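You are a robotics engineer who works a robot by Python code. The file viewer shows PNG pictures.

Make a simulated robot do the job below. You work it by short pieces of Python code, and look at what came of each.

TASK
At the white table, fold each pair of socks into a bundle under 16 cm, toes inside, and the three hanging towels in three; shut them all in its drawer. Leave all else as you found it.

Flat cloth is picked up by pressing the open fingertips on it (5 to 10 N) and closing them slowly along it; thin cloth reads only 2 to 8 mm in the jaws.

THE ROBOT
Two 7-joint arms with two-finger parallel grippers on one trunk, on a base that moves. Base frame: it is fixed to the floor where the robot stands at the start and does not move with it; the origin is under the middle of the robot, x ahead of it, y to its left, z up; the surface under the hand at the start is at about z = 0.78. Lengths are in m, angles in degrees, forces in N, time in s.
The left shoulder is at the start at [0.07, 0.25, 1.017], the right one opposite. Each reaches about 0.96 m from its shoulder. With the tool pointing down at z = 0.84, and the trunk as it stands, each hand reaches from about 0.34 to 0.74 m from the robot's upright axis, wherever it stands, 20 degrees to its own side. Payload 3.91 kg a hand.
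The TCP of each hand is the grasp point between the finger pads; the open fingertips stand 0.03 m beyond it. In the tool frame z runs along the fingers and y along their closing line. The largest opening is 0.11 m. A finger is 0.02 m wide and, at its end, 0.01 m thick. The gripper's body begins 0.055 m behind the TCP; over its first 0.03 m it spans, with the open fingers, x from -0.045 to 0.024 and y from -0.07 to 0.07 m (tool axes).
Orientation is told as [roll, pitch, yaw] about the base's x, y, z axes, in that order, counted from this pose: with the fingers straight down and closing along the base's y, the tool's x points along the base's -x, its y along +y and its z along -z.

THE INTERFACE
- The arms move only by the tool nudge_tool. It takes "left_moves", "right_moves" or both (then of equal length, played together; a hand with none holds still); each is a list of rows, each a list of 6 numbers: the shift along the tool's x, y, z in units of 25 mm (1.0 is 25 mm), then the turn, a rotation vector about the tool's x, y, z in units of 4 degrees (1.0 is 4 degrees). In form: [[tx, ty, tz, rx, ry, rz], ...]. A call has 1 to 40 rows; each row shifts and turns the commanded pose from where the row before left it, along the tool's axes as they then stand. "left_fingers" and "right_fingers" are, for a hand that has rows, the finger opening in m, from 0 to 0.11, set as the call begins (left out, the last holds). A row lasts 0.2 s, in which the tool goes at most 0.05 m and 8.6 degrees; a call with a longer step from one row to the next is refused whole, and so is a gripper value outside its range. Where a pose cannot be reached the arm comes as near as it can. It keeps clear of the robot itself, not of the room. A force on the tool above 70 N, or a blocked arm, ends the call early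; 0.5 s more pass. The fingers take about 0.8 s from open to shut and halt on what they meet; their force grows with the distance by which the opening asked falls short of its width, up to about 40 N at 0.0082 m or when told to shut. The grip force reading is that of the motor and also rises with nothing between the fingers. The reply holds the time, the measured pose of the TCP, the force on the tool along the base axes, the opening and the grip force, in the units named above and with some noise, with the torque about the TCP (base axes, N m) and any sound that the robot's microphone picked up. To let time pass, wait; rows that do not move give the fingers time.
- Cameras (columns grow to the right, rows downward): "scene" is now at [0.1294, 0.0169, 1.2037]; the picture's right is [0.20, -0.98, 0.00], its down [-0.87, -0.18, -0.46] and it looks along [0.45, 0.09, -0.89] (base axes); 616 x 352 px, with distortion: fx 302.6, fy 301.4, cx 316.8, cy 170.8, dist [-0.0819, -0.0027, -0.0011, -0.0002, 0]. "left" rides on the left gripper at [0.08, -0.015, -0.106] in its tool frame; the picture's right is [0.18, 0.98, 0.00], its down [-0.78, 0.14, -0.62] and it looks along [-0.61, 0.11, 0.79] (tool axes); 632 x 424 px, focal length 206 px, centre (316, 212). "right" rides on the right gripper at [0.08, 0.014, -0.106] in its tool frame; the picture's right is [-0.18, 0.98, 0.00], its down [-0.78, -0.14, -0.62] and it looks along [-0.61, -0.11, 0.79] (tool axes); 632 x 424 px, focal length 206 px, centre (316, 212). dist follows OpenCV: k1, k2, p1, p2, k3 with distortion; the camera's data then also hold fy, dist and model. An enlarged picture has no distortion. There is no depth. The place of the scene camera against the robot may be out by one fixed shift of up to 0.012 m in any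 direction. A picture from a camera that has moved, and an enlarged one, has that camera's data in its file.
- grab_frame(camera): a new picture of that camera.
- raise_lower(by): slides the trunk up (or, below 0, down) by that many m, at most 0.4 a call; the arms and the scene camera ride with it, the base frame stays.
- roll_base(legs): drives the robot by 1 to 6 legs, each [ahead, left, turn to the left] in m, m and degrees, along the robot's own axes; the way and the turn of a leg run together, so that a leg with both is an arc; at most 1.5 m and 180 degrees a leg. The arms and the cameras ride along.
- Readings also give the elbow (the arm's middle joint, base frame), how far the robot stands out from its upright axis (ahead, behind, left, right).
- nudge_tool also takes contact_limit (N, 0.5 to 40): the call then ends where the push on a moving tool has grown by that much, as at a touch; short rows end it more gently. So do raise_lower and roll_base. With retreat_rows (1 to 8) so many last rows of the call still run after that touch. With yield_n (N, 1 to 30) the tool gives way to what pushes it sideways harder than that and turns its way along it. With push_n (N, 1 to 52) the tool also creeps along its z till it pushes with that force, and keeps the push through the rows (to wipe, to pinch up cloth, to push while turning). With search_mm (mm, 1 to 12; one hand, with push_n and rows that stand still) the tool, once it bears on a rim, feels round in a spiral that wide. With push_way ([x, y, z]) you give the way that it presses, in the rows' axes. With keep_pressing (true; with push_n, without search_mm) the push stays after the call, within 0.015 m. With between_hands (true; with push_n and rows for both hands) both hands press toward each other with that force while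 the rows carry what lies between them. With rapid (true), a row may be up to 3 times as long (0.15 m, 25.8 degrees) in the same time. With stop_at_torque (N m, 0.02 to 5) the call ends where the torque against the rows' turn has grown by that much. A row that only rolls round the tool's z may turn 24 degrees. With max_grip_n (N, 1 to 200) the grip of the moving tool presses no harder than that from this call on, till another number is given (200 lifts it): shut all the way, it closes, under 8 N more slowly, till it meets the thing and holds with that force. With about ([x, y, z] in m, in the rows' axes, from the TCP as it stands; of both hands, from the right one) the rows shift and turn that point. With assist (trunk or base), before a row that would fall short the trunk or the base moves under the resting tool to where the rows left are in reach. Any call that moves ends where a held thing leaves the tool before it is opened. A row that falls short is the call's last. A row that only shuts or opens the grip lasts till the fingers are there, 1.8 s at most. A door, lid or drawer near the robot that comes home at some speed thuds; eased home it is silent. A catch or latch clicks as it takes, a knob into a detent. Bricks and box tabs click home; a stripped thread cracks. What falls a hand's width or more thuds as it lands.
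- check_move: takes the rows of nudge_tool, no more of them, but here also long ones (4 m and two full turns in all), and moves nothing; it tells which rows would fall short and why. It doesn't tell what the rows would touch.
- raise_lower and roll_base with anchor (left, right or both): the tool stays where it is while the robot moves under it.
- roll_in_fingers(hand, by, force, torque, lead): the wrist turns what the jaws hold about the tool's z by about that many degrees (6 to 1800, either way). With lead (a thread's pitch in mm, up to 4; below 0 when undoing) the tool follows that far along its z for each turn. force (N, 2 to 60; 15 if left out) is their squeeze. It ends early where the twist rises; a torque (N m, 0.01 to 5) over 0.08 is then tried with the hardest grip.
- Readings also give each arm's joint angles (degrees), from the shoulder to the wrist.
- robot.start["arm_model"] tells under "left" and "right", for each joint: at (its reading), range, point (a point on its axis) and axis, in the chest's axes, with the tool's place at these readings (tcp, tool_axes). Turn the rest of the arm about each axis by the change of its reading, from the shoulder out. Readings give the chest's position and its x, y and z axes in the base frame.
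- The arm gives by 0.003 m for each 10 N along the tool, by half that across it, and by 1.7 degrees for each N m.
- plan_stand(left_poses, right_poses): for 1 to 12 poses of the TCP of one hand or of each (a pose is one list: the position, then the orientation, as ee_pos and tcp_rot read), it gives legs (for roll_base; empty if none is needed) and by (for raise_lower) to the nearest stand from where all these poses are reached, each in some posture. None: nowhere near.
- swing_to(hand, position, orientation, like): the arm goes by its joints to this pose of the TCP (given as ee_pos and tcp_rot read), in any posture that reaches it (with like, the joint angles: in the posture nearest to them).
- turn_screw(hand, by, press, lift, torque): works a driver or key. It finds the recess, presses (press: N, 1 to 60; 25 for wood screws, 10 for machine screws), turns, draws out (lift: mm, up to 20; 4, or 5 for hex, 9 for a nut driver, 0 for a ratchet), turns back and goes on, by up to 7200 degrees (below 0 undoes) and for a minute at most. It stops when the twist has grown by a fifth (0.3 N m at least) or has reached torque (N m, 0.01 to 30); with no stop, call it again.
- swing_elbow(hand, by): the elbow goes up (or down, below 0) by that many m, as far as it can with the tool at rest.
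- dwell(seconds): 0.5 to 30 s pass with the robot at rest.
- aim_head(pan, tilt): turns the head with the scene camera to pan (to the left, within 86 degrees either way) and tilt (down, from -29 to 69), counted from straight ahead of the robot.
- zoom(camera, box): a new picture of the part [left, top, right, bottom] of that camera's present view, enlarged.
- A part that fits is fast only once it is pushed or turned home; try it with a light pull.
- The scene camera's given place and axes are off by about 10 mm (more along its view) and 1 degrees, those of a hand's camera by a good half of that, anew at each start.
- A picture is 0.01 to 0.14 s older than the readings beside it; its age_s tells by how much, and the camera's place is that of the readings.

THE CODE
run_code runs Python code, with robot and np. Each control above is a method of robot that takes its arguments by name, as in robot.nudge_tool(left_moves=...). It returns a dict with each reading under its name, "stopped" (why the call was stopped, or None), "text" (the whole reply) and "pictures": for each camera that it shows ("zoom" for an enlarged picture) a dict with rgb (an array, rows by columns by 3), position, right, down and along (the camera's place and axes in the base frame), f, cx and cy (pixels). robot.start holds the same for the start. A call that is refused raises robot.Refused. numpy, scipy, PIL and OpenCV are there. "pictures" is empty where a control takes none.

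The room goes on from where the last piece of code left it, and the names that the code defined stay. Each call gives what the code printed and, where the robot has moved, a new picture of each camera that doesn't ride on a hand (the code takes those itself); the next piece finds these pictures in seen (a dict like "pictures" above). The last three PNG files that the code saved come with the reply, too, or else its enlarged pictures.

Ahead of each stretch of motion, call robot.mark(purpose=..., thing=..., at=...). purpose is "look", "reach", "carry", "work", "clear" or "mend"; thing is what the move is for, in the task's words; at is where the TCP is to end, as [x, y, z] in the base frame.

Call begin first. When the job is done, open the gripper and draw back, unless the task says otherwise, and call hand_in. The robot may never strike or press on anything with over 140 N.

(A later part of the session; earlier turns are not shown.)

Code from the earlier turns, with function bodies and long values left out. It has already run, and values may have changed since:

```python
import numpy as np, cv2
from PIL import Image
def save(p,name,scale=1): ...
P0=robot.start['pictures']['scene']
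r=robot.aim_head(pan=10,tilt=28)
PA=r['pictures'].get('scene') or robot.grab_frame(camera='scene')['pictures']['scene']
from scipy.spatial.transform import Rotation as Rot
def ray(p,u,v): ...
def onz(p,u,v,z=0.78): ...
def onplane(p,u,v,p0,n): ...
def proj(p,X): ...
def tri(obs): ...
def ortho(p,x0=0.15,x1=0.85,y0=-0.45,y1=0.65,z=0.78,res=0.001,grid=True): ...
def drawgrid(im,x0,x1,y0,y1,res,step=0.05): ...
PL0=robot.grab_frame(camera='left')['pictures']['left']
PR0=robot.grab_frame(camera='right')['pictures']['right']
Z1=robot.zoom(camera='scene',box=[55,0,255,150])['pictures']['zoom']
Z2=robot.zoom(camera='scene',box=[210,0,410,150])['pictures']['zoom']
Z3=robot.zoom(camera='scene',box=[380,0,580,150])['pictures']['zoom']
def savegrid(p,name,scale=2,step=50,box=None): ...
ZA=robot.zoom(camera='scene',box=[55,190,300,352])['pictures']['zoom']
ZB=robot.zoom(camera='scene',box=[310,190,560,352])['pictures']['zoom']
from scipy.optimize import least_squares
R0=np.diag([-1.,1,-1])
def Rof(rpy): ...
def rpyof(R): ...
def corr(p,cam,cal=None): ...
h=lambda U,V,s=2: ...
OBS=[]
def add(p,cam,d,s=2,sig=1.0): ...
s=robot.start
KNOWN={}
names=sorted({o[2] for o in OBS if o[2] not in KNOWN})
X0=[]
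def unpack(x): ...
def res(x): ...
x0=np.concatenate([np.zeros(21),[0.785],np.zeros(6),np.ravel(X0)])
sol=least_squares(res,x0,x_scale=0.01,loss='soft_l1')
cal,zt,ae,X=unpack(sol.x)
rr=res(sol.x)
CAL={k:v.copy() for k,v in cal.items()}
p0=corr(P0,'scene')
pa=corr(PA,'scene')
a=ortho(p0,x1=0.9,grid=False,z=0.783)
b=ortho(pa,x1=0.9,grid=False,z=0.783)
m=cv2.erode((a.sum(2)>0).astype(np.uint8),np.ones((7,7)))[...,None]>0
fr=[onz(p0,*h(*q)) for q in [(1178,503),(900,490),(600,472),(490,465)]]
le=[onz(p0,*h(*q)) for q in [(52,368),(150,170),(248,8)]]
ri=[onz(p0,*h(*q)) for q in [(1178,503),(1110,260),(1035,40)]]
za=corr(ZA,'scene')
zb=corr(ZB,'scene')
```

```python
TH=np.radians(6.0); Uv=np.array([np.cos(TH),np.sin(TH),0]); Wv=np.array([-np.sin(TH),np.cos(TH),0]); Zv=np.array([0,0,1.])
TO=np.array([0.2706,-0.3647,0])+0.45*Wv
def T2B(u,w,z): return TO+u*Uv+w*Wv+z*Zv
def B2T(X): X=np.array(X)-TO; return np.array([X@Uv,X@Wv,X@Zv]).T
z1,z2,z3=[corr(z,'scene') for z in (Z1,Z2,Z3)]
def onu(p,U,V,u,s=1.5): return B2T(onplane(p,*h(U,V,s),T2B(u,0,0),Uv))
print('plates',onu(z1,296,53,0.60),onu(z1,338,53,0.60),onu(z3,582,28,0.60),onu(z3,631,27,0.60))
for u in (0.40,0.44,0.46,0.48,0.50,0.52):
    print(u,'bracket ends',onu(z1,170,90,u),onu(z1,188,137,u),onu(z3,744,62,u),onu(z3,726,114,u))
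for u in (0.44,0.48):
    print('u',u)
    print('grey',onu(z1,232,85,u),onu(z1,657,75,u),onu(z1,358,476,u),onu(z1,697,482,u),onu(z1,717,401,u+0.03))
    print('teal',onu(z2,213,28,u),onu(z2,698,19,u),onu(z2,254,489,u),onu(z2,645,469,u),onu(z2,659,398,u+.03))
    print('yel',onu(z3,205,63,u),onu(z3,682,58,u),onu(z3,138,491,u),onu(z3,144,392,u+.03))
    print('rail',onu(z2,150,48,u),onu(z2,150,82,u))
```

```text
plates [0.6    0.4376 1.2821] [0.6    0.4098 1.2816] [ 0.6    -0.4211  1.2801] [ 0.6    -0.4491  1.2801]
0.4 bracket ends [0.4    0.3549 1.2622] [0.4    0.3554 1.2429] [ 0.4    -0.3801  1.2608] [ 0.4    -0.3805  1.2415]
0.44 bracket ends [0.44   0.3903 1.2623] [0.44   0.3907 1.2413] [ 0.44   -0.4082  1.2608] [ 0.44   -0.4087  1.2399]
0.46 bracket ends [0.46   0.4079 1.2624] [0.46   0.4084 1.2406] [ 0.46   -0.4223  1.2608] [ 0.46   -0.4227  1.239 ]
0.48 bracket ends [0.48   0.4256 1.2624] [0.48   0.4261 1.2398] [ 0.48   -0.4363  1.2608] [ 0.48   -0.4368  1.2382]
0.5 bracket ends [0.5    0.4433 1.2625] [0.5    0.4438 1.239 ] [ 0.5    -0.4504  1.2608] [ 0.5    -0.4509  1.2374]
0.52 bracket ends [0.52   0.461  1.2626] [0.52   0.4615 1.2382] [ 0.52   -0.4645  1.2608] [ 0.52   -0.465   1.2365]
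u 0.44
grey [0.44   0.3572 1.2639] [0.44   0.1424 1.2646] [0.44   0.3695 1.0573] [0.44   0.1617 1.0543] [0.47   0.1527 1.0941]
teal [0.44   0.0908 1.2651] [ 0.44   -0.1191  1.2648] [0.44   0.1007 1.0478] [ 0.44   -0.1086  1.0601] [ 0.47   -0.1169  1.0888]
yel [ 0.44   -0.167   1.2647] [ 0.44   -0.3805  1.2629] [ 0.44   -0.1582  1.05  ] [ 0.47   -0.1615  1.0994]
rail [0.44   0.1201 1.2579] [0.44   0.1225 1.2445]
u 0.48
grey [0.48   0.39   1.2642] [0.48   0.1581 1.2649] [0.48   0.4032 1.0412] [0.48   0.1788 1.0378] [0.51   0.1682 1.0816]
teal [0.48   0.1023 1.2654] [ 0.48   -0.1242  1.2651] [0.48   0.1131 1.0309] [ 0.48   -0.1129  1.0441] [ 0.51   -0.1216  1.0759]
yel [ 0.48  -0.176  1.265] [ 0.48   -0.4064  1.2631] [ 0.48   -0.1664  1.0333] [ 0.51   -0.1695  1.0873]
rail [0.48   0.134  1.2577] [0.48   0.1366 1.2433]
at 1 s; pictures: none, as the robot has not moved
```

```python
def masks(im):
    f=im.astype(float)+1
    red=(f[...,0]>1.7*f[...,1])&(f[...,0]>1.7*f[...,2])&(f[...,0]>35)
    blue=(f[...,2]>1.4*f[...,1])&(f[...,2]>1.7*f[...,0])&(f[...,2]>40)
    return red,blue
def comps(mask,x1,y1,res=0.001,minA=1500):
    n,lab,st,ce=cv2.connectedComponentsWithStats(mask.astype(np.uint8))
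    out=[]
    for i in range(1,n):
        if st[i,4]>minA:
            v,u=np.nonzero(lab==i); out.append(np.stack([x1-v*res,y1-u*res],1))
    return out
im=np.where(m,a,b)
red,blue=masks(im)
for nm,mk in (('red',red),('blue',blue)):
    for c in comps(mk,0.9,0.65): print(nm,len(c),c.mean(0))
F=dict(zip(names,X))
for k,q in dict(rLt1=(477,401),rLt2=(530,369),bRt1=(1049,464),bRt2=(1090,435)).items(): F[k]=onz(p0,*h(*q),0.7845)
F['bLcn']=onz(corr(PL0,'left'),*h(689,501),0.7845)
for sck in ('bL','bR','rL','rR'):
    c=(F[sck+'cf']+F[sck+'cn'])/2; t=(F[sck+'t1']+F[sck+'t2'])/2; d=t-c
    print(sck,'cuff',c,'toe',t,'len',np.linalg.norm(d),'ang',np.degrees(np.arctan2(d[1],d[0])),'cuffw',np.linalg.norm(F[sck+'cf']-F[sck+'cn']))
# sign on the right table
print(B2T(onz(zb,*h(971,318),0.78)))
for u in (0.42,0.46,0.5): print(u,B2T(onplane(z3,*h(700,446,1.5),T2B(u,0,0),Uv)))
savegrid(P0,'z1.png',5,25,box=[230,215,480,300])
```

```text
red 15531 [ 0.7347 -0.0011]
red 17560 [ 0.6732 -0.185 ]
red 35283 [0.391  0.3143]
blue 34621 [0.6603 0.3342]
blue 13860 [0.4159 0.6217]
blue 34839 [ 0.4336 -0.1288]
bL cuff [0.6965 0.5209 0.7846] toe [0.5176 0.1874 0.7843] len 0.3784142019294702 ang -118.20549374765156 cuffw 0.08374552645656336
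bR cuff [0.4683 0.0582 0.7845] toe [ 0.2986 -0.2766  0.7845] len 0.3753397665676575 ang -116.87645065002995 cuffw 0.07909056391176132
rL cuff [0.3989 0.5046 0.7843] toe [0.277  0.1444 0.7845] len 0.38032632351729534 ang -108.69899432712178 cuffw 0.07940067424061827
rR cuff [0.7165 0.0918 0.7857] toe [ 0.5831 -0.2604  0.7845] len 0.3766678327734609 ang -110.7410186677121 cuffw 0.07873024469060054
[ 0.3873 -0.4764  0.78  ]
0.42 [ 0.42   -0.4428  1.0852]
0.46 [ 0.46   -0.4749  1.0706]
0.5 [ 0.5    -0.507   1.0561]
at 1 s; pictures: z1.png
```

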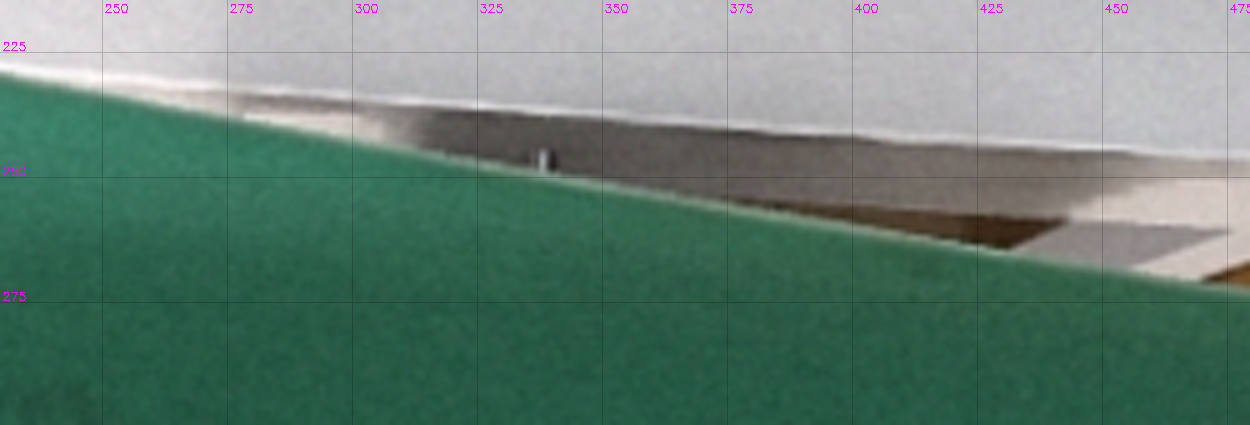

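```python
from scipy.interpolate import PchipInterpolator
from scipy.spatial.transform import Slerp
from scipy.spatial import cKDTree
ST=dict(robot.start); ST.update({k:v for k,v in r.items() if k in ST and k!='pictures'})
def upd(r):
    for k,v in r.items():
        if k!='pictures': ST[k]=v
    return r
def Rt(yaw=0,tilt=0,roll=0):
    return (Rot.from_euler('z',yaw,degrees=True)*Rot.from_euler('x',roll,degrees=True)*Rot.from_euler('y',-tilt,degrees=True)).as_matrix()@R0
def cur(hn):
    R=Rof(ST[hn+'_tcp_rot']); return np.array(ST[hn+'_ee_pos'])+0.03*R[:,2],R   # fingertip point
def tcp(w): return (np.array(w[0])-0.03*w[1][:,2])
def plan(ways,v=0.2,wd=38,ta=0.4,start=None):
    hs=list(ways); n=len(ways[hs[0]])
    W={hn:[(start or {}).get(hn) or cur(hn)]+[(np.array(p,float),R) for p,R in ways[hn]] for hn in hs}
    def ang(A,B): return np.degrees(Rot.from_matrix(A.T@B).magnitude())
    seg=[max(max(np.linalg.norm(W[hn][i+1][0]-W[hn][i][0])/v,ang(W[hn][i][1],W[hn][i+1][1])/wd,1e-3) for hn in hs) for i in range(n)]
    kn=np.concatenate([[0],np.cumsum(seg)]); s=np.linspace(0,kn[-1],600)
    fp={hn:PchipInterpolator(kn,np.array([w[0] for w in W[hn]])) for hn in hs}
    fr={hn:Slerp(kn,Rot.from_matrix(np.array([w[1] for w in W[hn]]))) for hn in hs}
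    dt=np.zeros(len(s)-1)
    for hn in hs:
        Rs=fr[hn](s); P=fp[hn](s)-0.03*Rs.as_matrix()[:,:,2]
        dt=np.maximum(dt,np.maximum(np.linalg.norm(np.diff(P,axis=0),axis=1)/v,np.degrees((Rs[:-1].inv()*Rs[1:]).magnitude())/wd))
    tt=np.concatenate([[0],np.cumsum(dt+1e-9)]); T=tt[-1]
    N=max(2,int(np.ceil((T+ta)/0.2))); t=np.linspace(0,N*0.2,2001)
    vel=np.minimum(1,np.minimum(t,t[-1]-t)/ta); c=np.concatenate([[0],np.cumsum((vel[1:]+vel[:-1])/2)]); c=c/c[-1]*T
    ss=np.clip(np.interp(np.interp(np.arange(N+1)*0.2,t,c),tt,s),0,kn[-1])
    rows={};poses={}
    for hn in hs:
        Rs=fr[hn](ss).as_matrix(); P=fp[hn](ss)-0.03*Rs[:,:,2]
        rows[hn]=[list(Rs[i].T@(P[i+1]-P[i])/0.025)+list(np.degrees(Rot.from_matrix(Rs[i].T@Rs[i+1]).as_rotvec())/4) for i in range(N)]
        rows[hn]=[[float(x) for x in q] for q in rows[hn]]
        poses[hn]=(P,Rs)
    return rows,poses
def brief(r=None):
    r=r or ST
    print('t',ST['clock'],'stopped:',r.get('stopped'))
    for hn in('left','right'):
        print(' ',hn,'tip',cur(hn)[0],'rot',ST[hn+'_tcp_rot'],'F',ST[hn+'_ft_force'],'w',ST[hn+'_width'],'g',ST[hn+'_grip_force'],'q',ST[hn+'_joint angles'])
    known=('clock','left_','right_','trunk travel','robot x','stands out','chest','head pan')
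    for l in r['text'].split('\n'):
        if not l.startswith(known): print('  >',l)
def go(left=None,right=None,lf=None,rf=None,v=0.2,wd=38,ta=0.4,quiet=False,pre=0,post=0,**kw):
    ways={k:w for k,w in(('left',left),('right',right)) if w is not None}
    rows,_=plan(ways,v,wd,ta)
    for hn in rows: rows[hn]=[[0.]*6]*pre+rows[hn]+[[0.]*6]*post
    N=len(next(iter(rows.values()))); k=int(np.ceil(N/40)); L=int(np.ceil(N/k))
    for i in range(0,N,L):
        a={hn+'_moves':rows[hn][i:i+L] for hn in rows}
        if lf is not None: a['left_fingers']=lf
        if rf is not None: a['right_fingers']=rf
        r=upd(robot.nudge_tool(**a,**kw))
        if r['stopped']: break
    if not quiet or r['stopped']: brief(r)
    return r
def chk(left=None,right=None):
    ways={k:w for k,w in(('left',left),('right',right)) if w is not None}
    for sc in (1,1.5,2.2,3.2,5):
        rows,_=plan(ways,0.2*sc,38*sc)
        if len(next(iter(rows.values())))<=40: break
    r=robot.check_move(**{hn+'_moves':rows[hn] for hn in rows}); print(r['text']); return r
def mark(p,thing,w):
    robot.mark(purpose=p,thing=thing,at=[float(x) for x in (tcp(w) if isinstance(w,tuple) else w)])
def pic(cam):
    return corr(robot.grab_frame(camera=cam)['pictures'][cam],cam)
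def zoom(cam,box):
    return corr(robot.zoom(camera=cam,box=[float(x) for x in box])['pictures']['zoom'],cam)
# rigid fit far sock -> near sock
def outline(pts):
    q=np.round(pts*1000).astype(int); o=q.min(0)-2; M=np.zeros(tuple(q.max(0)-o+3),np.uint8); M[q[:,0]-o[0],q[:,1]-o[1]]=1
    c=max(cv2.findContours(M,cv2.RETR_EXTERNAL,cv2.CHAIN_APPROX_NONE)[0],key=len)[:,0,::-1]
    return (c+o)/1000.
def rigid(A,B):
    ca,cb=A.mean(0),B.mean(0); H=(A-ca).T@(B-cb); th=np.arctan2(H[0,1]-H[1,0],H[0,0]+H[1,1])
    R=np.array([[np.cos(th),-np.sin(th)],[np.sin(th),np.cos(th)]]); return R,cb-R@ca,np.degrees(th)
def icp(A,B,R,t):
    tr=cKDTree(B)
    for i in range(40):
        d,j=tr.query(A@R.T+t); k=d<max(0.004,np.percentile(d,70)); R,t,th=rigid(A[k],B[j[k]])
    return R,t,th,np.median(d)
rc=comps(red,0.9,0.65); bc=comps(blue,0.9,0.65)
OUT={'bL':outline(bc[0]),'bR':outline(bc[2]),'rL':outline(rc[2]),'rR':np.vstack([outline(rc[0]),outline(rc[1])])}
TF={}
for A,B in(('bL','bR'),('rR','rL')):
    R,t,th=rigid(np.array([F[A+k][:2] for k in('cf','cn','t1','t2')]),np.array([F[B+k][:2] for k in('cf','cn','t1','t2')]))
    print(A,th,t); TF[A]=icp(OUT[A],OUT[B],R,t); print(TF[A][1:])
def tf(A,p): R,t=TF[A][:2]; return np.array([*(R@np.array(p[:2])+t),p[2]])
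G1=np.array([0.704,0.478,0.79]); G2=np.array([0.566,0.223,0.79])
print(tf('bL',G1),tf('bL',G2))
RL=Rt(1,22); RR=Rt(36,0); dth=TF['bL'][2]
up=lambda p,z:np.array(p)+[0,0,z]
chk(left=[(G1+[-0.06,0,0.04],RL),(G1,RL),(G1+[-0.1,-0.05,0.1],RL),(up(tf('bL',G1),0.1),RL),(tf('bL',G1),RL)],
    right=[(G2+[0,-0.05,0.06],RR),(G2,RR),(G2+[-0.1,-0.05,0.1],RR),(up(tf('bL',G2),0.1),RR),(tf('bL',G2),RR)]);
```

```text
bL 1.3325073255274043 [-0.2152 -0.4774]
(array([-0.2127, -0.4882]), np.float64(2.2756841542585584), np.float64(0.0008002989116274684))
rR 2.0592616504798564 [-0.3145  0.3854]
(array([-0.3174,  0.3832]), np.float64(2.3385281416383052), np.float64(0.0007668598741665196))
[0.4717 0.0174 0.79  ] [ 0.344  -0.2429  0.79  ]
right hand would fall short: row 27, 29 (row 27: joint 4 at its end (1 is at the shoulder); short by 0.01 m and 0.0 degrees; the last pose is in reach with the trunk moved by 0.05 m; with assist the robot looks for a place from which the rows are in reach)
at 1 s; pictures: scene
```

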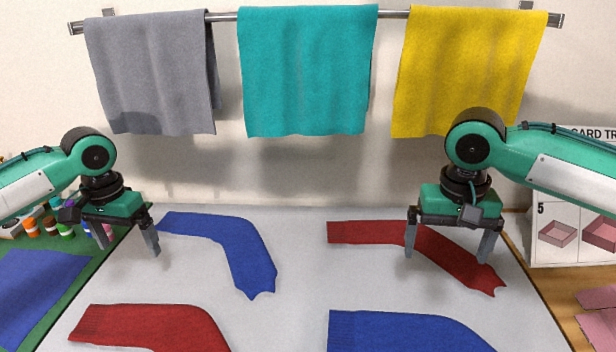

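```python
def base_to(u,w,head=6.0,**kw):
    x,y,hd=ST['robot x, y, heading']; P=T2B(u,w,0); d=P[:2]-[x,y]
    dth=head-hd; a=np.radians(hd+dth/2)
    k=1 if abs(dth)<0.01 else np.radians(dth/2)/np.sin(np.radians(dth/2))
    leg=[float(k*(d[0]*np.cos(a)+d[1]*np.sin(a))),float(k*(-d[0]*np.sin(a)+d[1]*np.cos(a))),float(dth)]
    r=upd(robot.roll_base(legs=[leg],**kw)); x,y,hd=ST['robot x, y, heading']
    print('base',B2T([x,y,0])[:2],hd,r['stopped']); return r
robot.mark(purpose="reach",thing="socks",at=[0.40,0.53,0.876])
r=base_to(-0.335,-0.03)
r=upd(robot.aim_head(pan=0,tilt=48)); brief(r)
print(ST['chest position'],ST['stands out'])
PS=pic('scene'); save(PS,'s.png',2)
save(ortho(PS,x0=0.1,x1=0.9,z=0.7845),'o1.png')
```

```text
base [-0.3326 -0.0286] 6.0 None
t 4.4 stopped: None
  left tip [0.3744 0.5353 0.8465] rot [-0.5, 0.2, 6.2] F [-0.1, 0.1, 0.1] w 0.11 g 0.0 q [89.7, 74.2, -81.8, 104.3, 92.3, -97.5, 30.4]
  right tip [ 0.471  -0.0483  0.8891] rot [0.3, 0.1, 6.1] F [0.0, -0.2, -0.3] w 0.11 g 0.0 q [95.6, 35.2, -83.1, 102.9, 96.9, -98.5, 68.6]
[-0.0979, 0.0221, 1.0162] [0.61, 0.29, 0.7, 0.53]
at 4 s; pictures: scene, s.png, o1.png
```

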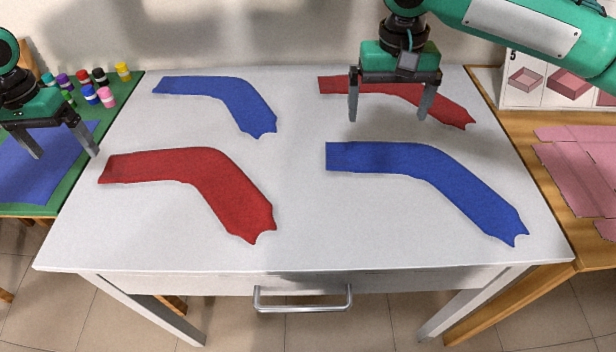

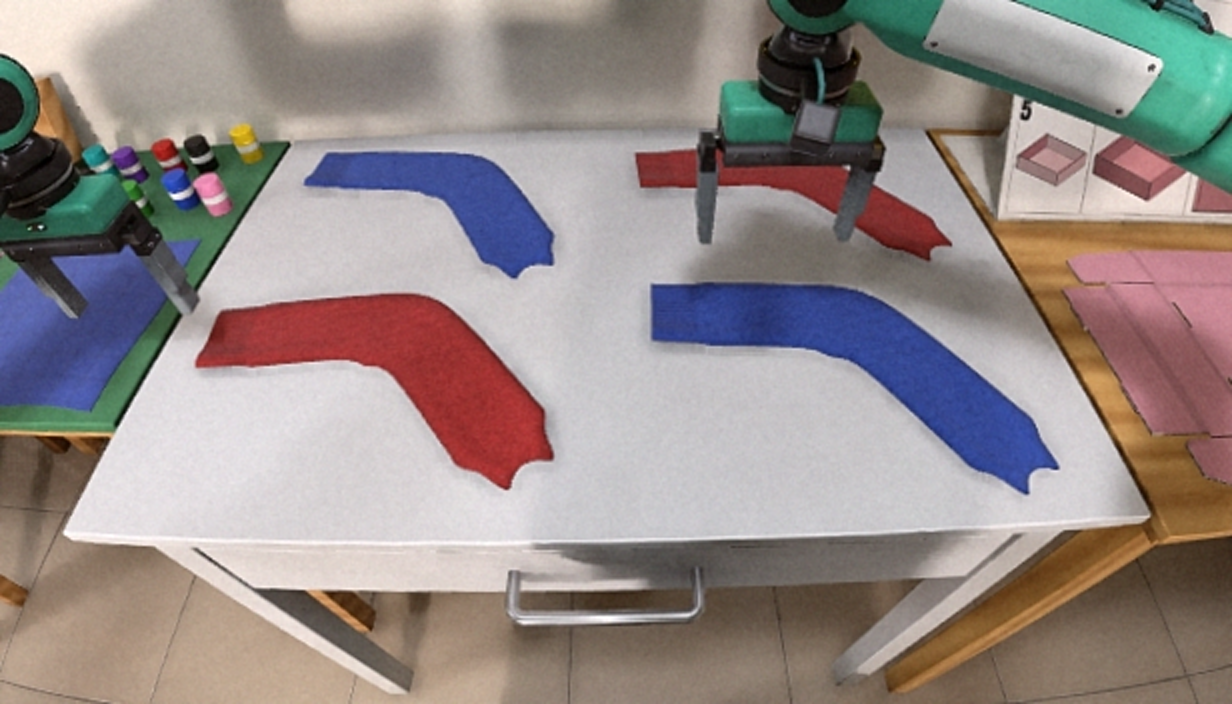

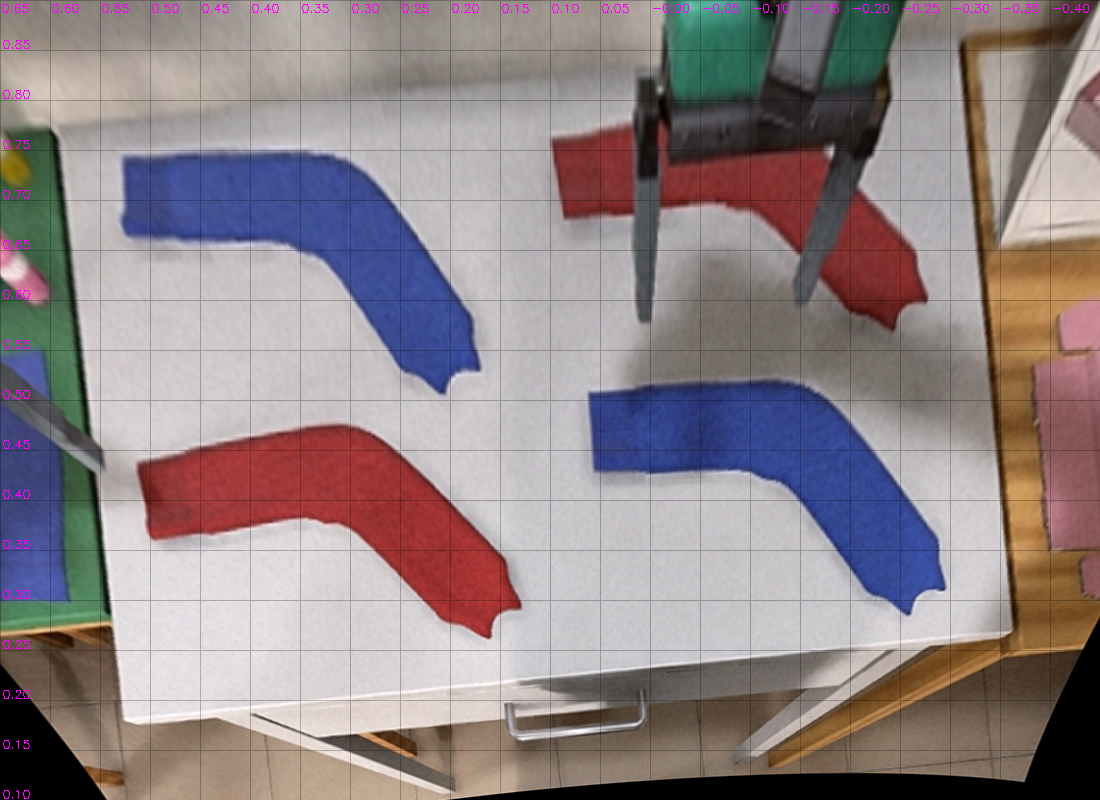

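```python
ZD=zoom('scene',[60,245,560,352]); save(ZD,'z1.png',2)
ZH=zoom('scene',[235,262,375,330]); save(ZH,'z2.png',2)
for u in (0.0,0.02,0.04): print(u,onu(PS,254,588,u,2),onu(PS,968,577,u,2),onu(PS,513,572,u,2),onu(PS,697,570,u,2))
RL=Rt(1,22); RR=Rt(36,15)
chk(left=[(G1+[-0.06,0,0.04],RL),(G1,RL),(G1+[-0.1,-0.05,0.1],RL),(up(tf('bL',G1),0.1),RL),(tf('bL',G1),RL)],
    right=[(G2+[0,-0.05,0.06],RR),(G2,RR),(G2+[-0.1,-0.05,0.1],RR),(up(tf('bL',G2),0.1),RR),(tf('bL',G2),RR)]);
RR=Rt(36,0)
chk(right=[(G2+[0,-0.05,0.06],RR),(G2,RR),(G2+[-0.1,-0.05,0.1],RR),(up(tf('bL',G2),0.1),RR),(tf('bL',G2),RR)]);
```

```text
0.0 [-0.      0.3211  0.6823] [-0.     -0.3364  0.6686] [-0.      0.0738  0.7269] [-0.     -0.0785  0.7221]
0.02 [0.02   0.3593 0.6228] [ 0.02   -0.3705  0.6076] [0.02   0.0849 0.6723] [ 0.02   -0.0842  0.667 ]
0.04 [0.04   0.3976 0.5633] [ 0.04   -0.4047  0.5466] [0.04   0.0959 0.6178] [ 0.04   -0.09    0.6119]
every row is in reach
every row is in reach
at 4 s; pictures: scene, z1.png, z2.png
```

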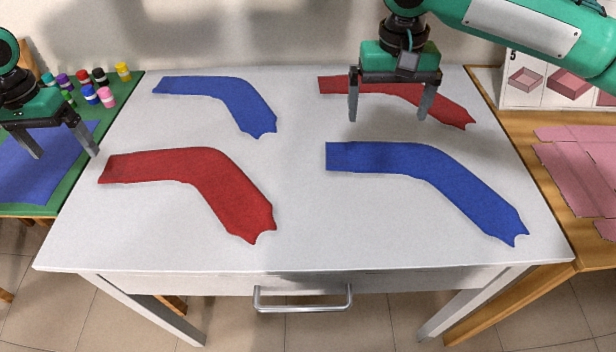

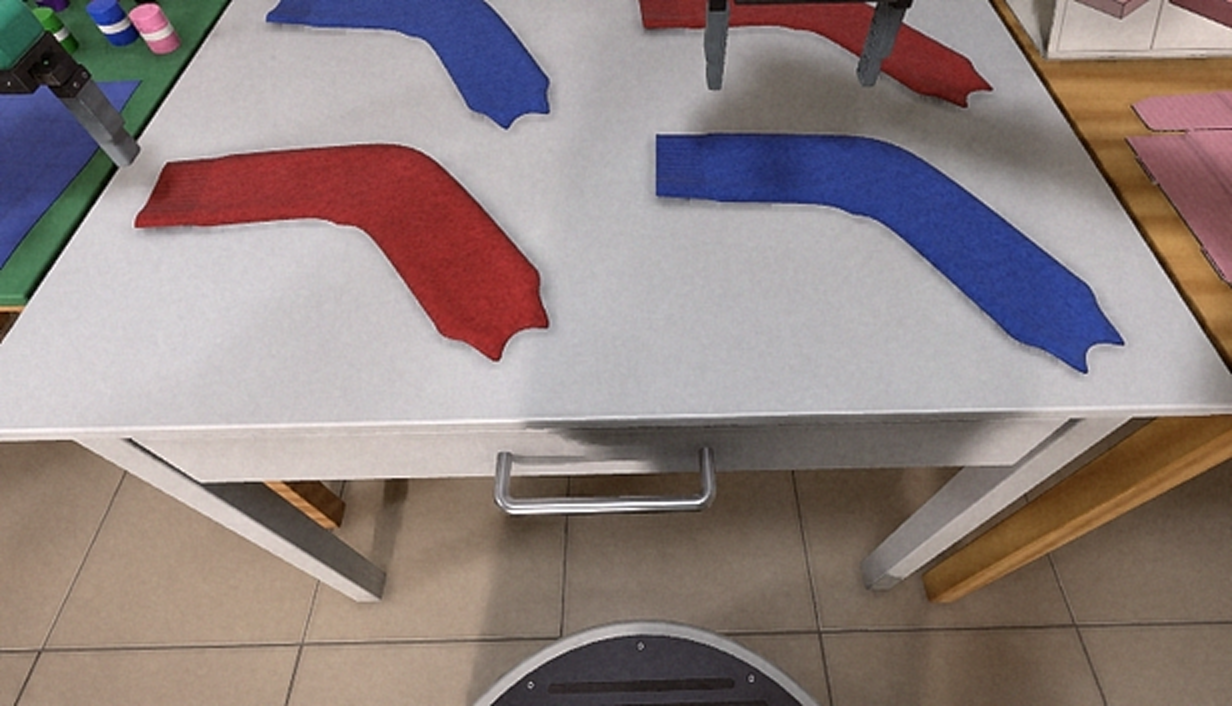

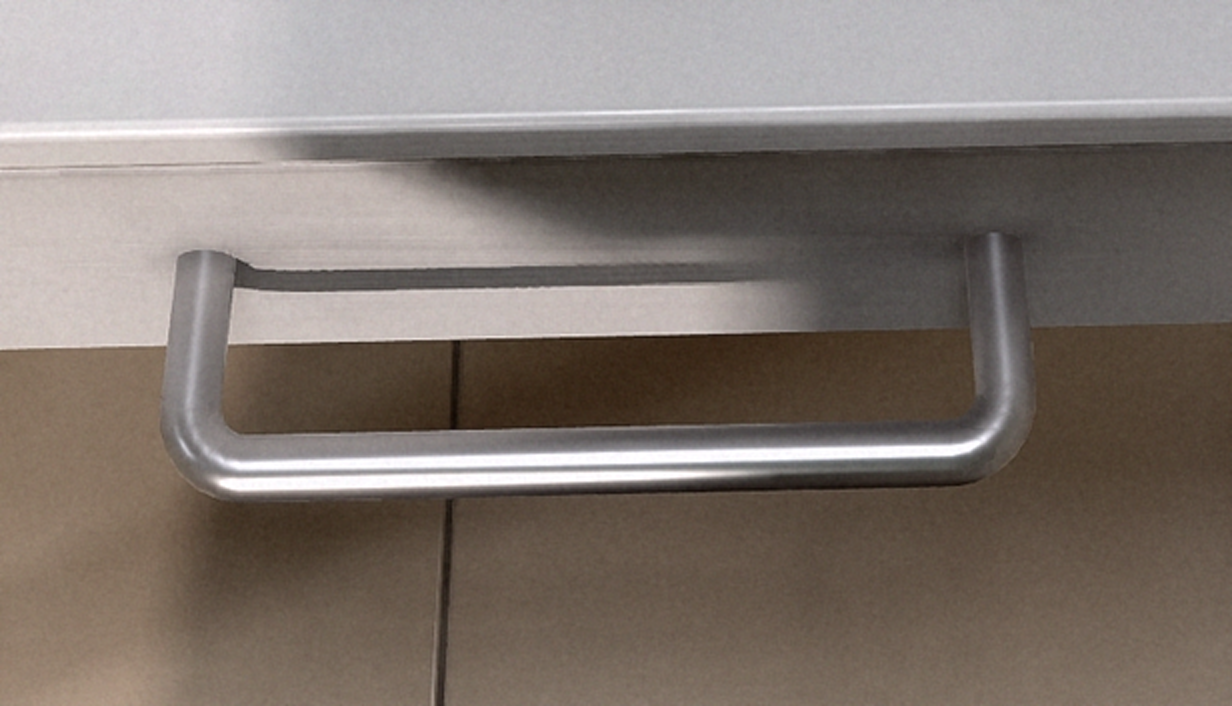

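```python
RL=Rt(1,22); RR=Rt(36,0)
G1=np.array([0.704,0.478,0.7845]); G2=np.array([0.566,0.223,0.7845])
mark("reach","far blue sock",(G1,RL))
r=go(left=[(G1+[-0.09,0.01,0.05],RL),(G1+[-0.005,0,0.018],RL)],right=[(G2+[-0.02,-0.06,0.06],RR),(up(G2,0.014),RR)],lf=0.05,rf=0.05)
pl=pic('left');pr=pic('right'); save(pl,'l.png',1.5); save(pr,'r.png',1.5)
print(ST['left_elbow'],ST['right_elbow'],ST['chest position'])
```

```text
t 7.7 stopped: None
  left tip [0.6979 0.4781 0.8038] rot [0.2, -22.0, 1.1] F [-0.2, 0.0, 0.4] w 0.05 g 0.0 q [85.6, 37.1, -81.4, 56.4, 78.0, -71.5, 14.7]
  right tip [0.5654 0.2221 0.8   ] rot [-0.1, 0.0, 35.9] F [-0.1, 0.0, 0.2] w 0.0498 g 0.1 q [89.4, -8.3, -87.3, 49.1, 87.4, -91.5, 27.5]
  > left joints allow a turn about the tool's z of: [180.0, -160.0]
  > right joints allow a turn about the tool's z of: [140.0, -190.0]
[0.246, 0.5359, 0.9951] [0.3769, -0.102, 1.0141] [-0.0968, 0.0226, 1.0169]
at 8 s; pictures: scene, l.png, r.png
```

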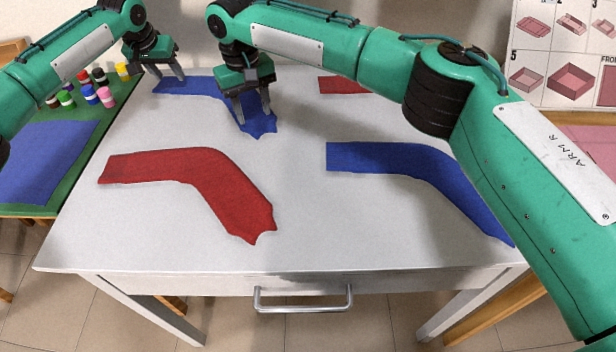

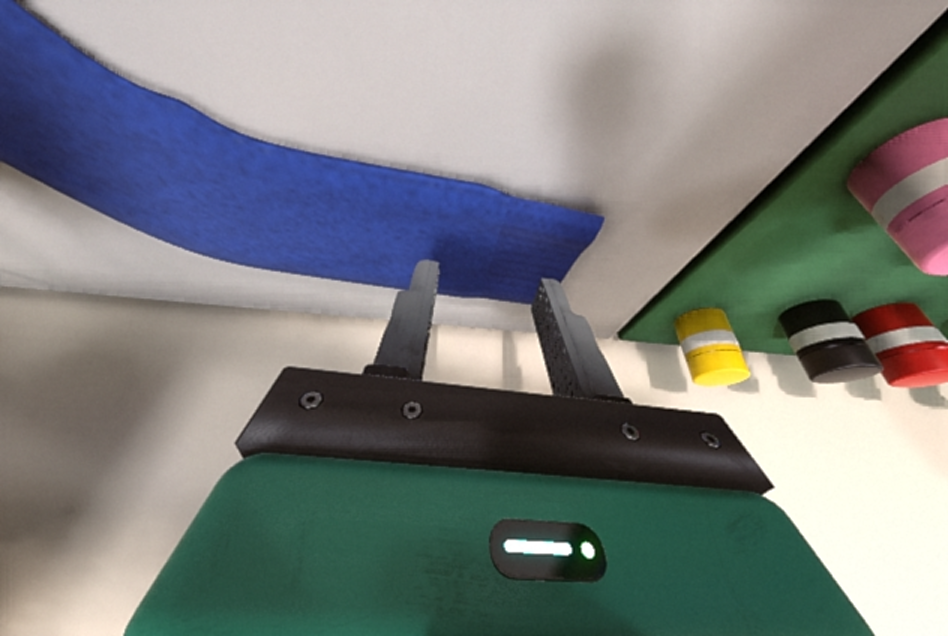

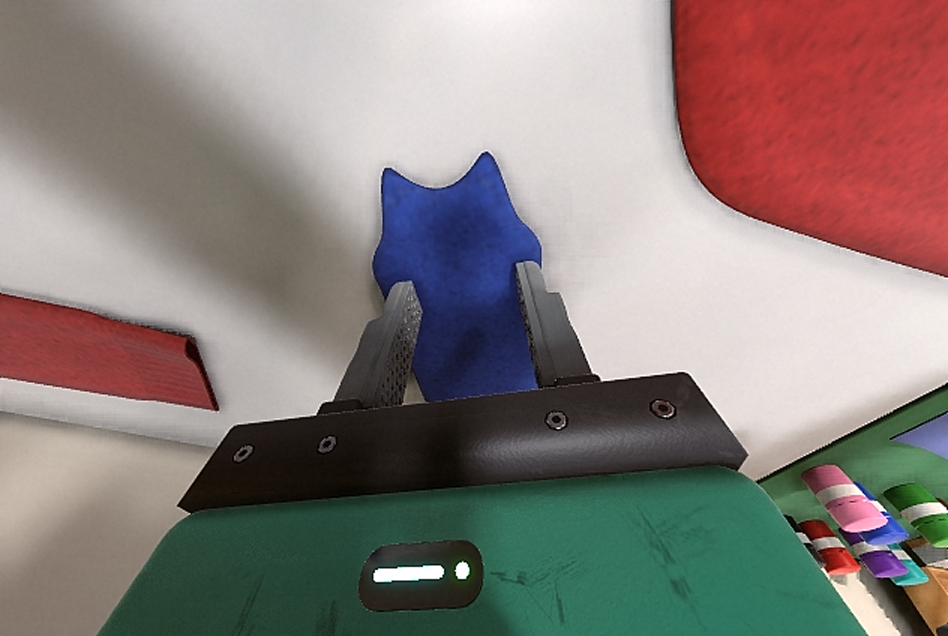

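```python
Z6=[0.]*6
def still(hands,n,f=None,quiet=False,**kw):
    a={hn+'_moves':[Z6]*n for hn in hands}
    if f is not None:
        for hn in hands: a[hn+'_fingers']=f[hn] if isinstance(f,dict) else f
    r=upd(robot.nudge_tool(**a,**kw))
    if not quiet or r['stopped']: brief(r)
    return r
BOTH=('left','right')
mark("work","far blue sock",(G1,RL))
r=still(BOTH,6,push_n=7)
pl1=pic('left');pr1=pic('right')
if not r['stopped'] and min(ST['left_ft_force'][2],ST['right_ft_force'][2])>3:
    r=still(BOTH,7,f=0.0,push_n=7,max_grip_n=20)
pl=pic('left');pr=pic('right'); 
save(np.hstack([pl1['rgb'],pr1['rgb']]),'l.png',1); save(np.hstack([pl['rgb'],pr['rgb']]),'r.png',1)
```

```text
t 9.3 stopped: None
  left tip [0.7036 0.4777 0.7886] rot [0.2, -22.0, 1.1] F [-0.2, 0.2, 0.2] w 0.05 g 0.0 q [84.4, 35.9, -81.2, 54.2, 77.7, -70.1, 13.7]
  right tip [0.565  0.2224 0.7862] rot [0.0, 0.0, 35.9] F [-0.6, -0.8, 7.1] w 0.0497 g 0.0 q [88.1, -8.4, -87.5, 49.0, 86.6, -90.6, 27.5]
  > left joints allow a turn about the tool's z of: [180.0, -160.0]
  > right joints allow a turn about the tool's z of: [140.0, -190.0]
at 9 s; pictures: scene, l.png, r.png
```

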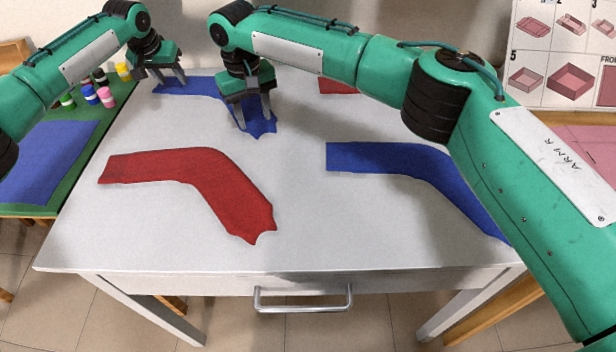

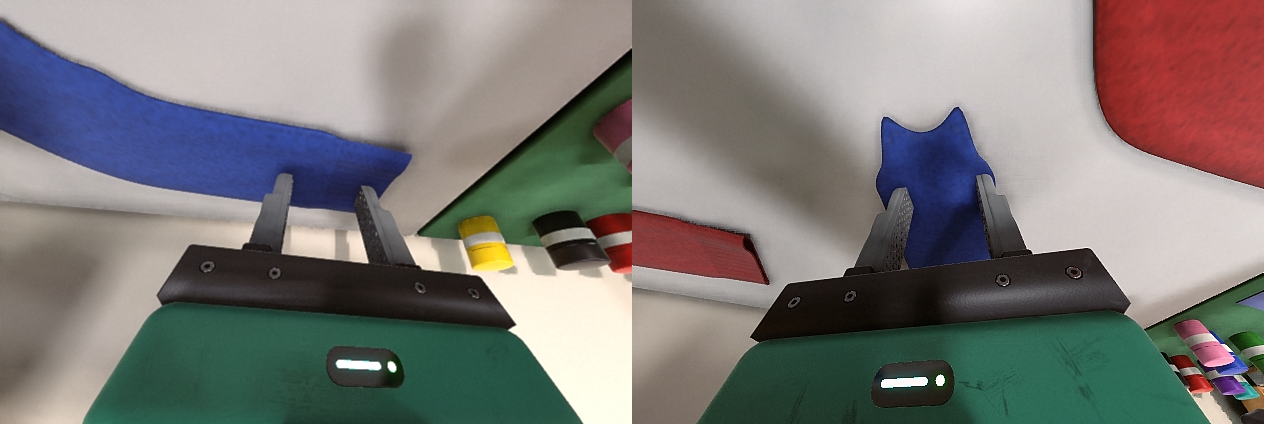

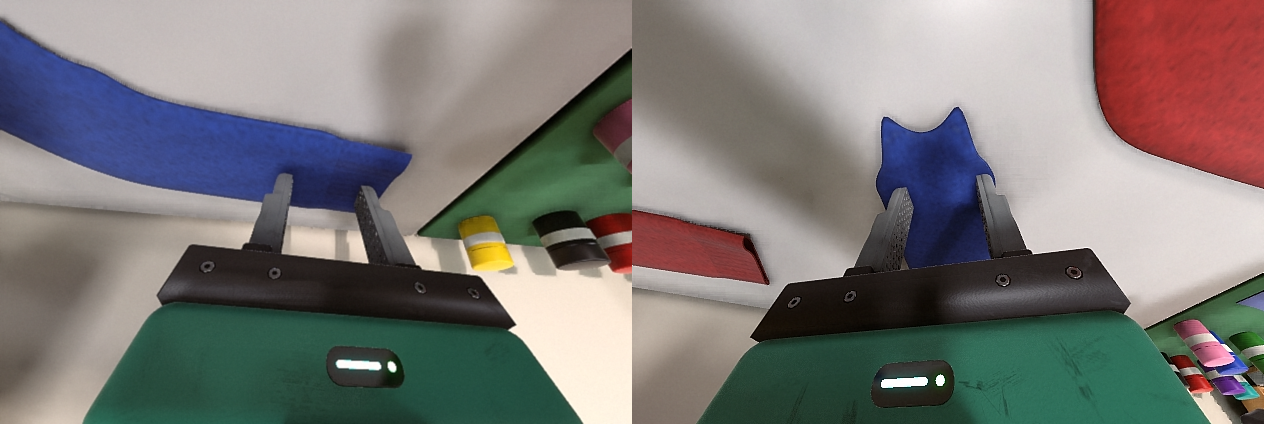

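```python
def press(hands,N=7,n=4,tries=4,**kw):
    for i in range(tries):
        r=still(hands,n,push_n=N,quiet=True,**kw)
        if r['stopped'] or all(ST[hn+'_ft_force'][2]>0.6*N for hn in hands): break
        n=3
    brief(r); return not r['stopped'] and all(ST[hn+'_ft_force'][2]>0.6*N for hn in hands)
if press(BOTH):
    r=still(BOTH,7,f=0.0,push_n=7,max_grip_n=20)
pl=pic('left');pr=pic('right'); 
save(pl,'l.png',1.5); save(pr,'r.png',1.5)
```

```text
t 10.3 stopped: None
  left tip [0.707  0.478  0.7846] rot [0.1, -22.2, 1.2] F [-1.6, -0.2, 5.5] w 0.05 g 0.1 q [84.0, 35.2, -81.0, 52.8, 77.7, -69.7, 13.1]
  right tip [0.5649 0.2223 0.7862] rot [0.0, -0.1, 35.9] F [0.3, -0.1, 6.4] w 0.0497 g 0.1 q [88.1, -8.4, -87.5, 48.8, 86.6, -90.6, 27.4]
  > left joints allow a turn about the tool's z of: [180.0, -160.0]
  > right joints allow a turn about the tool's z of: [140.0, -190.0]
t 13.9 stopped: None
  left tip [0.7074 0.4777 0.7846] rot [0.2, -22.0, 1.2] F [-0.2, 0.1, 8.0] w 0.0042 g 19.0 q [84.0, 35.0, -80.9, 52.5, 77.6, -69.8, 12.9]
  right tip [0.5647 0.2223 0.7862] rot [-0.1, -0.2, 36.0] F [1.0, -0.1, 6.9] w 0.0035 g 18.6 q [88.0, -8.3, -87.4, 49.1, 86.3, -90.6, 27.5]
  > left joints allow a turn about the tool's z of: [180.0, -160.0]
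  > right joints allow a turn about the tool's z of: [140.0, -190.0]
at 15 s; pictures: scene, l.png, r.png
```

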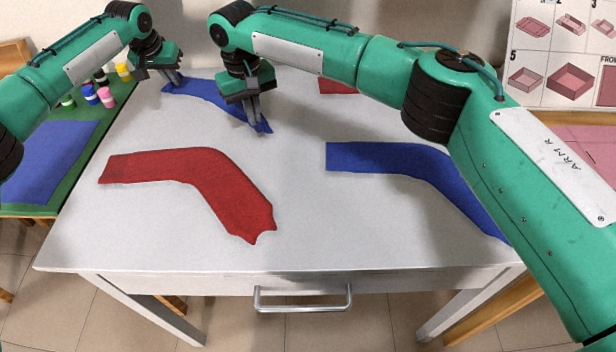

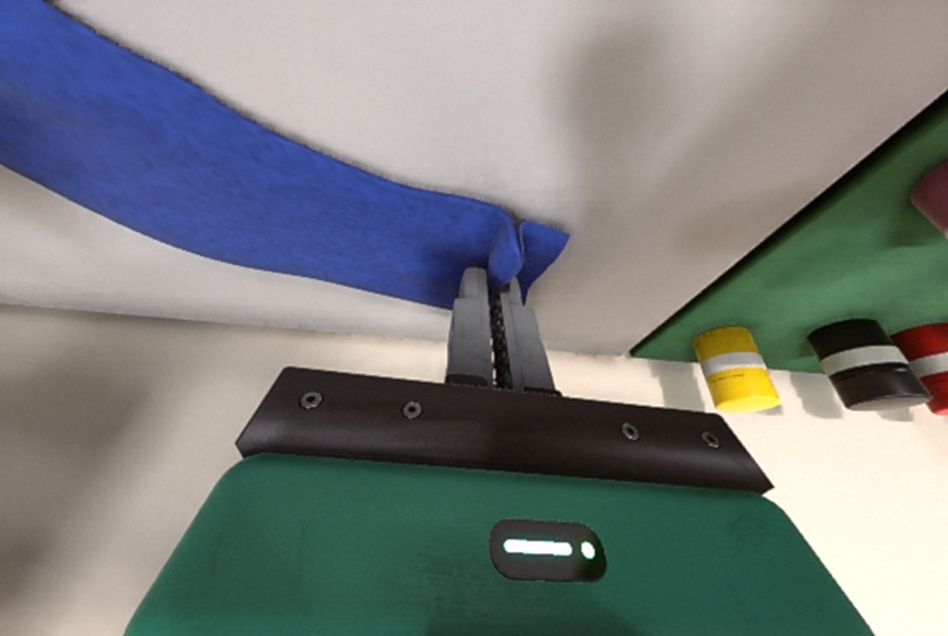

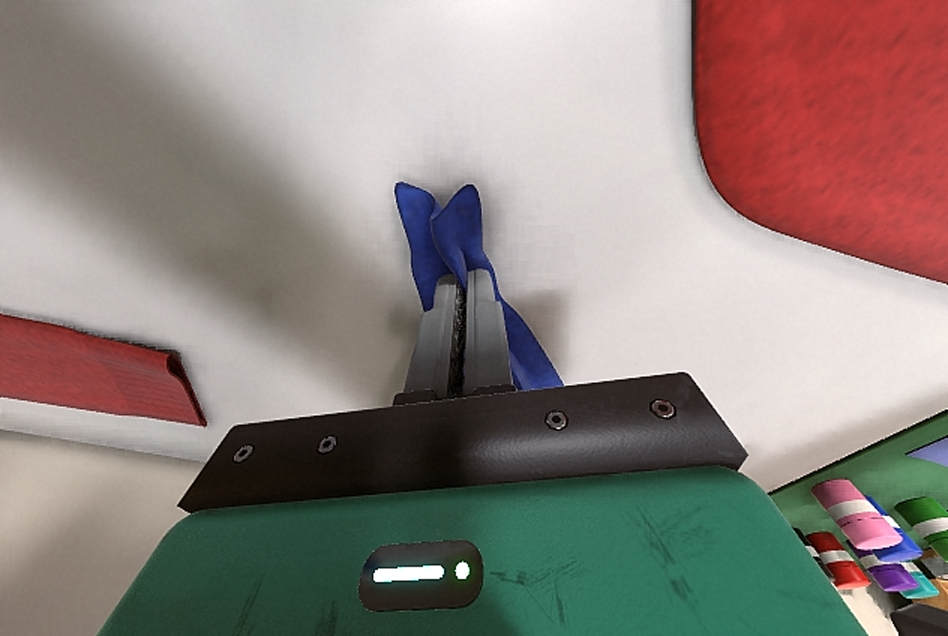

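```python
A1,RA1=cur('left'); A2,RA2=cur('right')
Rz=lambda a:Rot.from_euler('z',a,degrees=True).as_matrix()
dth=TF['bL'][2]
B1=tf('bL',A1);B2=tf('bL',A2); RB1=Rz(dth)@RA1; RB2=Rz(dth)@RA2
ch=(B2-B1); ch[2]=0; ch/=np.linalg.norm(ch); nrm=np.array([-ch[1],ch[0],0]); print(nrm)
mark("carry","far blue sock",(B1,RB1))
r=go(left=[(A1+[-0.015,0,0.025],RA1),(A1+[-0.09,-0.04,0.11],RA1),(B1+0.05*nrm+[0,0,0.135],RB1)],
     right=[(A2+[-0.015,0,0.025],RA2),(A2+[-0.09,-0.04,0.11],RA2),(B2+0.05*nrm+[0,0,0.135],RB2)],v=0.16)
PS=pic('scene'); save(PS,'s.png',2)
pl=pic('left');pr=pic('right'); save(np.hstack([pl['rgb'],pr['rgb']]),'r.png',1)
```

```text
[ 0.8916 -0.4527  0.    ]
t 21.3 stopped: None
  left tip [ 0.5176 -0.004   0.9173] rot [0.2, -22.0, 3.2] F [-0.5, -0.6, 0.2] w 0.0041 g 18.9 q [96.3, 6.5, -81.7, 89.3, 74.2, -95.1, 78.2]
  right tip [ 0.3886 -0.2665  0.9182] rot [0.0, 0.0, 38.5] F [0.4, 0.3, 0.2] w 0.0034 g 18.3 q [95.6, 68.6, -75.5, 121.7, 102.2, -105.5, 22.5]
  > left joints allow a turn about the tool's z of: [250.0, -100.0]
  > right joints allow a turn about the tool's z of: [150.0, -190.0]
at 21 s; pictures: scene, s.png, r.png
```

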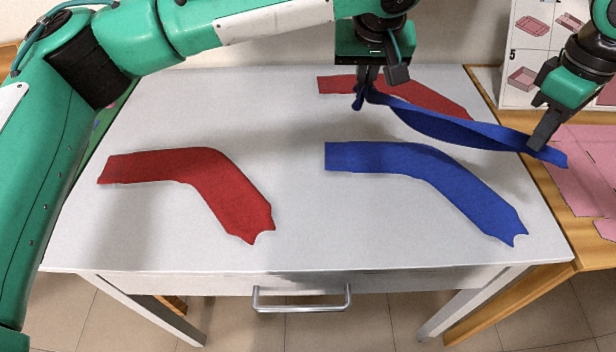

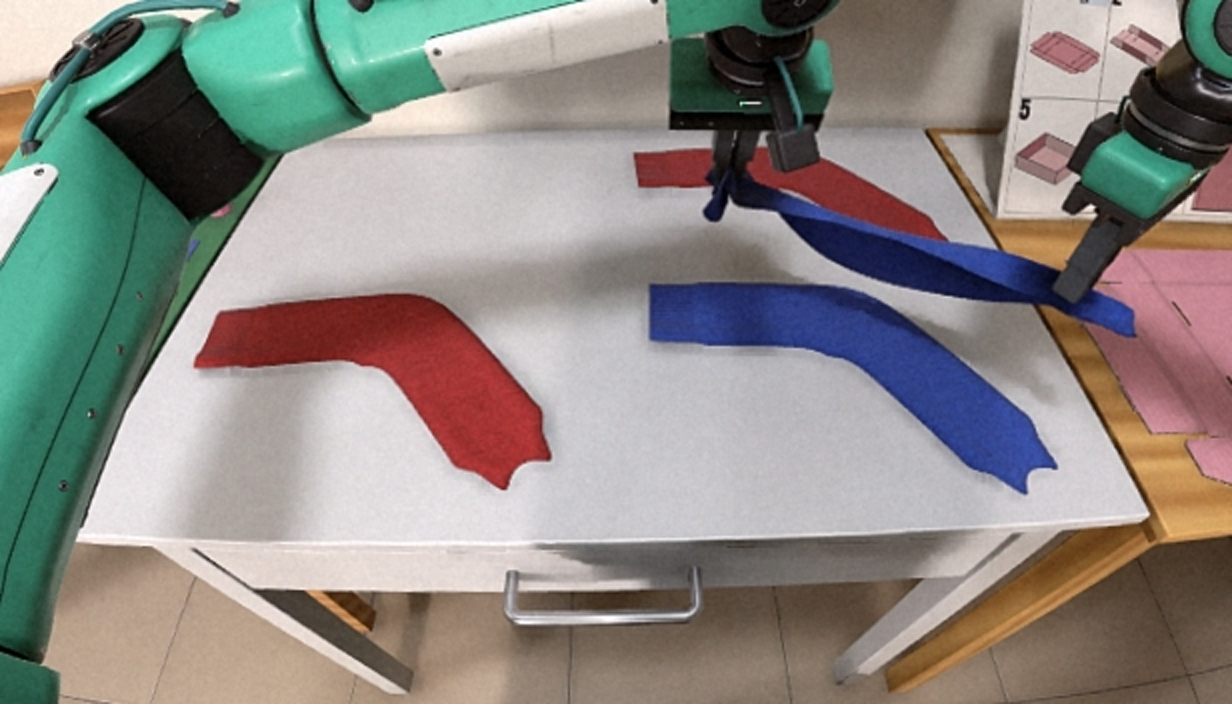

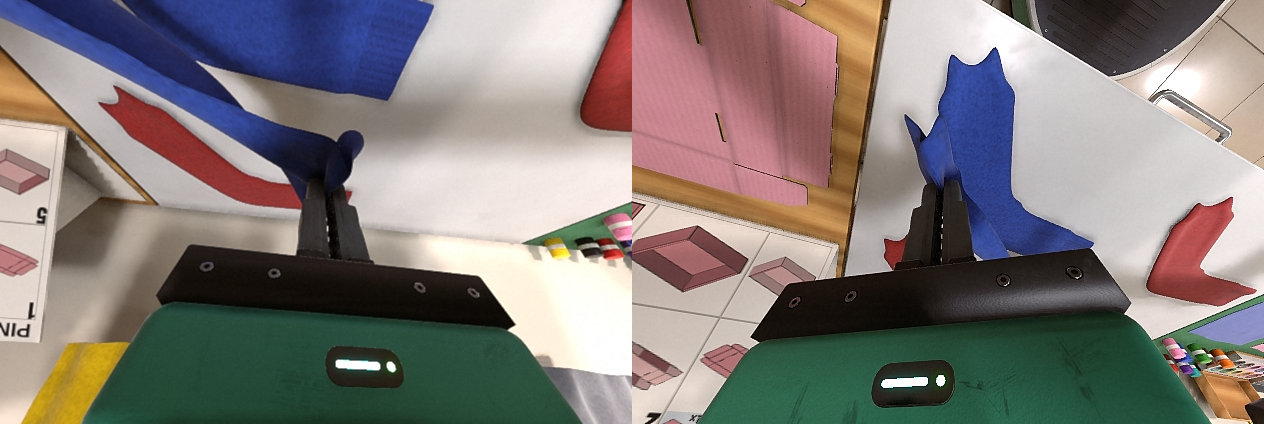

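```python
arc=[(0.085,0.10),(0.078,0.068),(0.04,0.045),(0.0,0.016)]
r=go(left=[(B1+o*nrm+[0,0,z],RB1) for o,z in arc],right=[(B2+o*nrm+[0,0,z],RB2) for o,z in arc],v=0.10)
PS=pic('scene'); Z=zoom('scene',[290,90,570,260]); save(Z,'s.png',2)
pl=pic('left');pr=pic('right'); save(np.hstack([pl['rgb'],pr['rgb']]),'r.png',1)
```

```text
t 24.3 stopped: None
  left tip [0.4755 0.0168 0.8001] rot [0.3, -21.9, 3.3] F [-0.5, -0.6, 0.3] w 0.0041 g 19.2 q [87.6, 11.4, -88.9, 101.1, 65.7, -90.0, 86.7]
  right tip [ 0.3423 -0.2439  0.8027] rot [-0.1, -0.3, 37.9] F [0.3, 0.2, -0.3] w 0.0034 g 18.9 q [84.5, 71.7, -82.4, 133.2, 90.0, -92.7, 29.6]
  > left joints allow a turn about the tool's z of: [260.0, -100.0]
  > right joints allow a turn about the tool's z of: [140.0, -200.0]
at 25 s; pictures: scene, s.png, r.png
```

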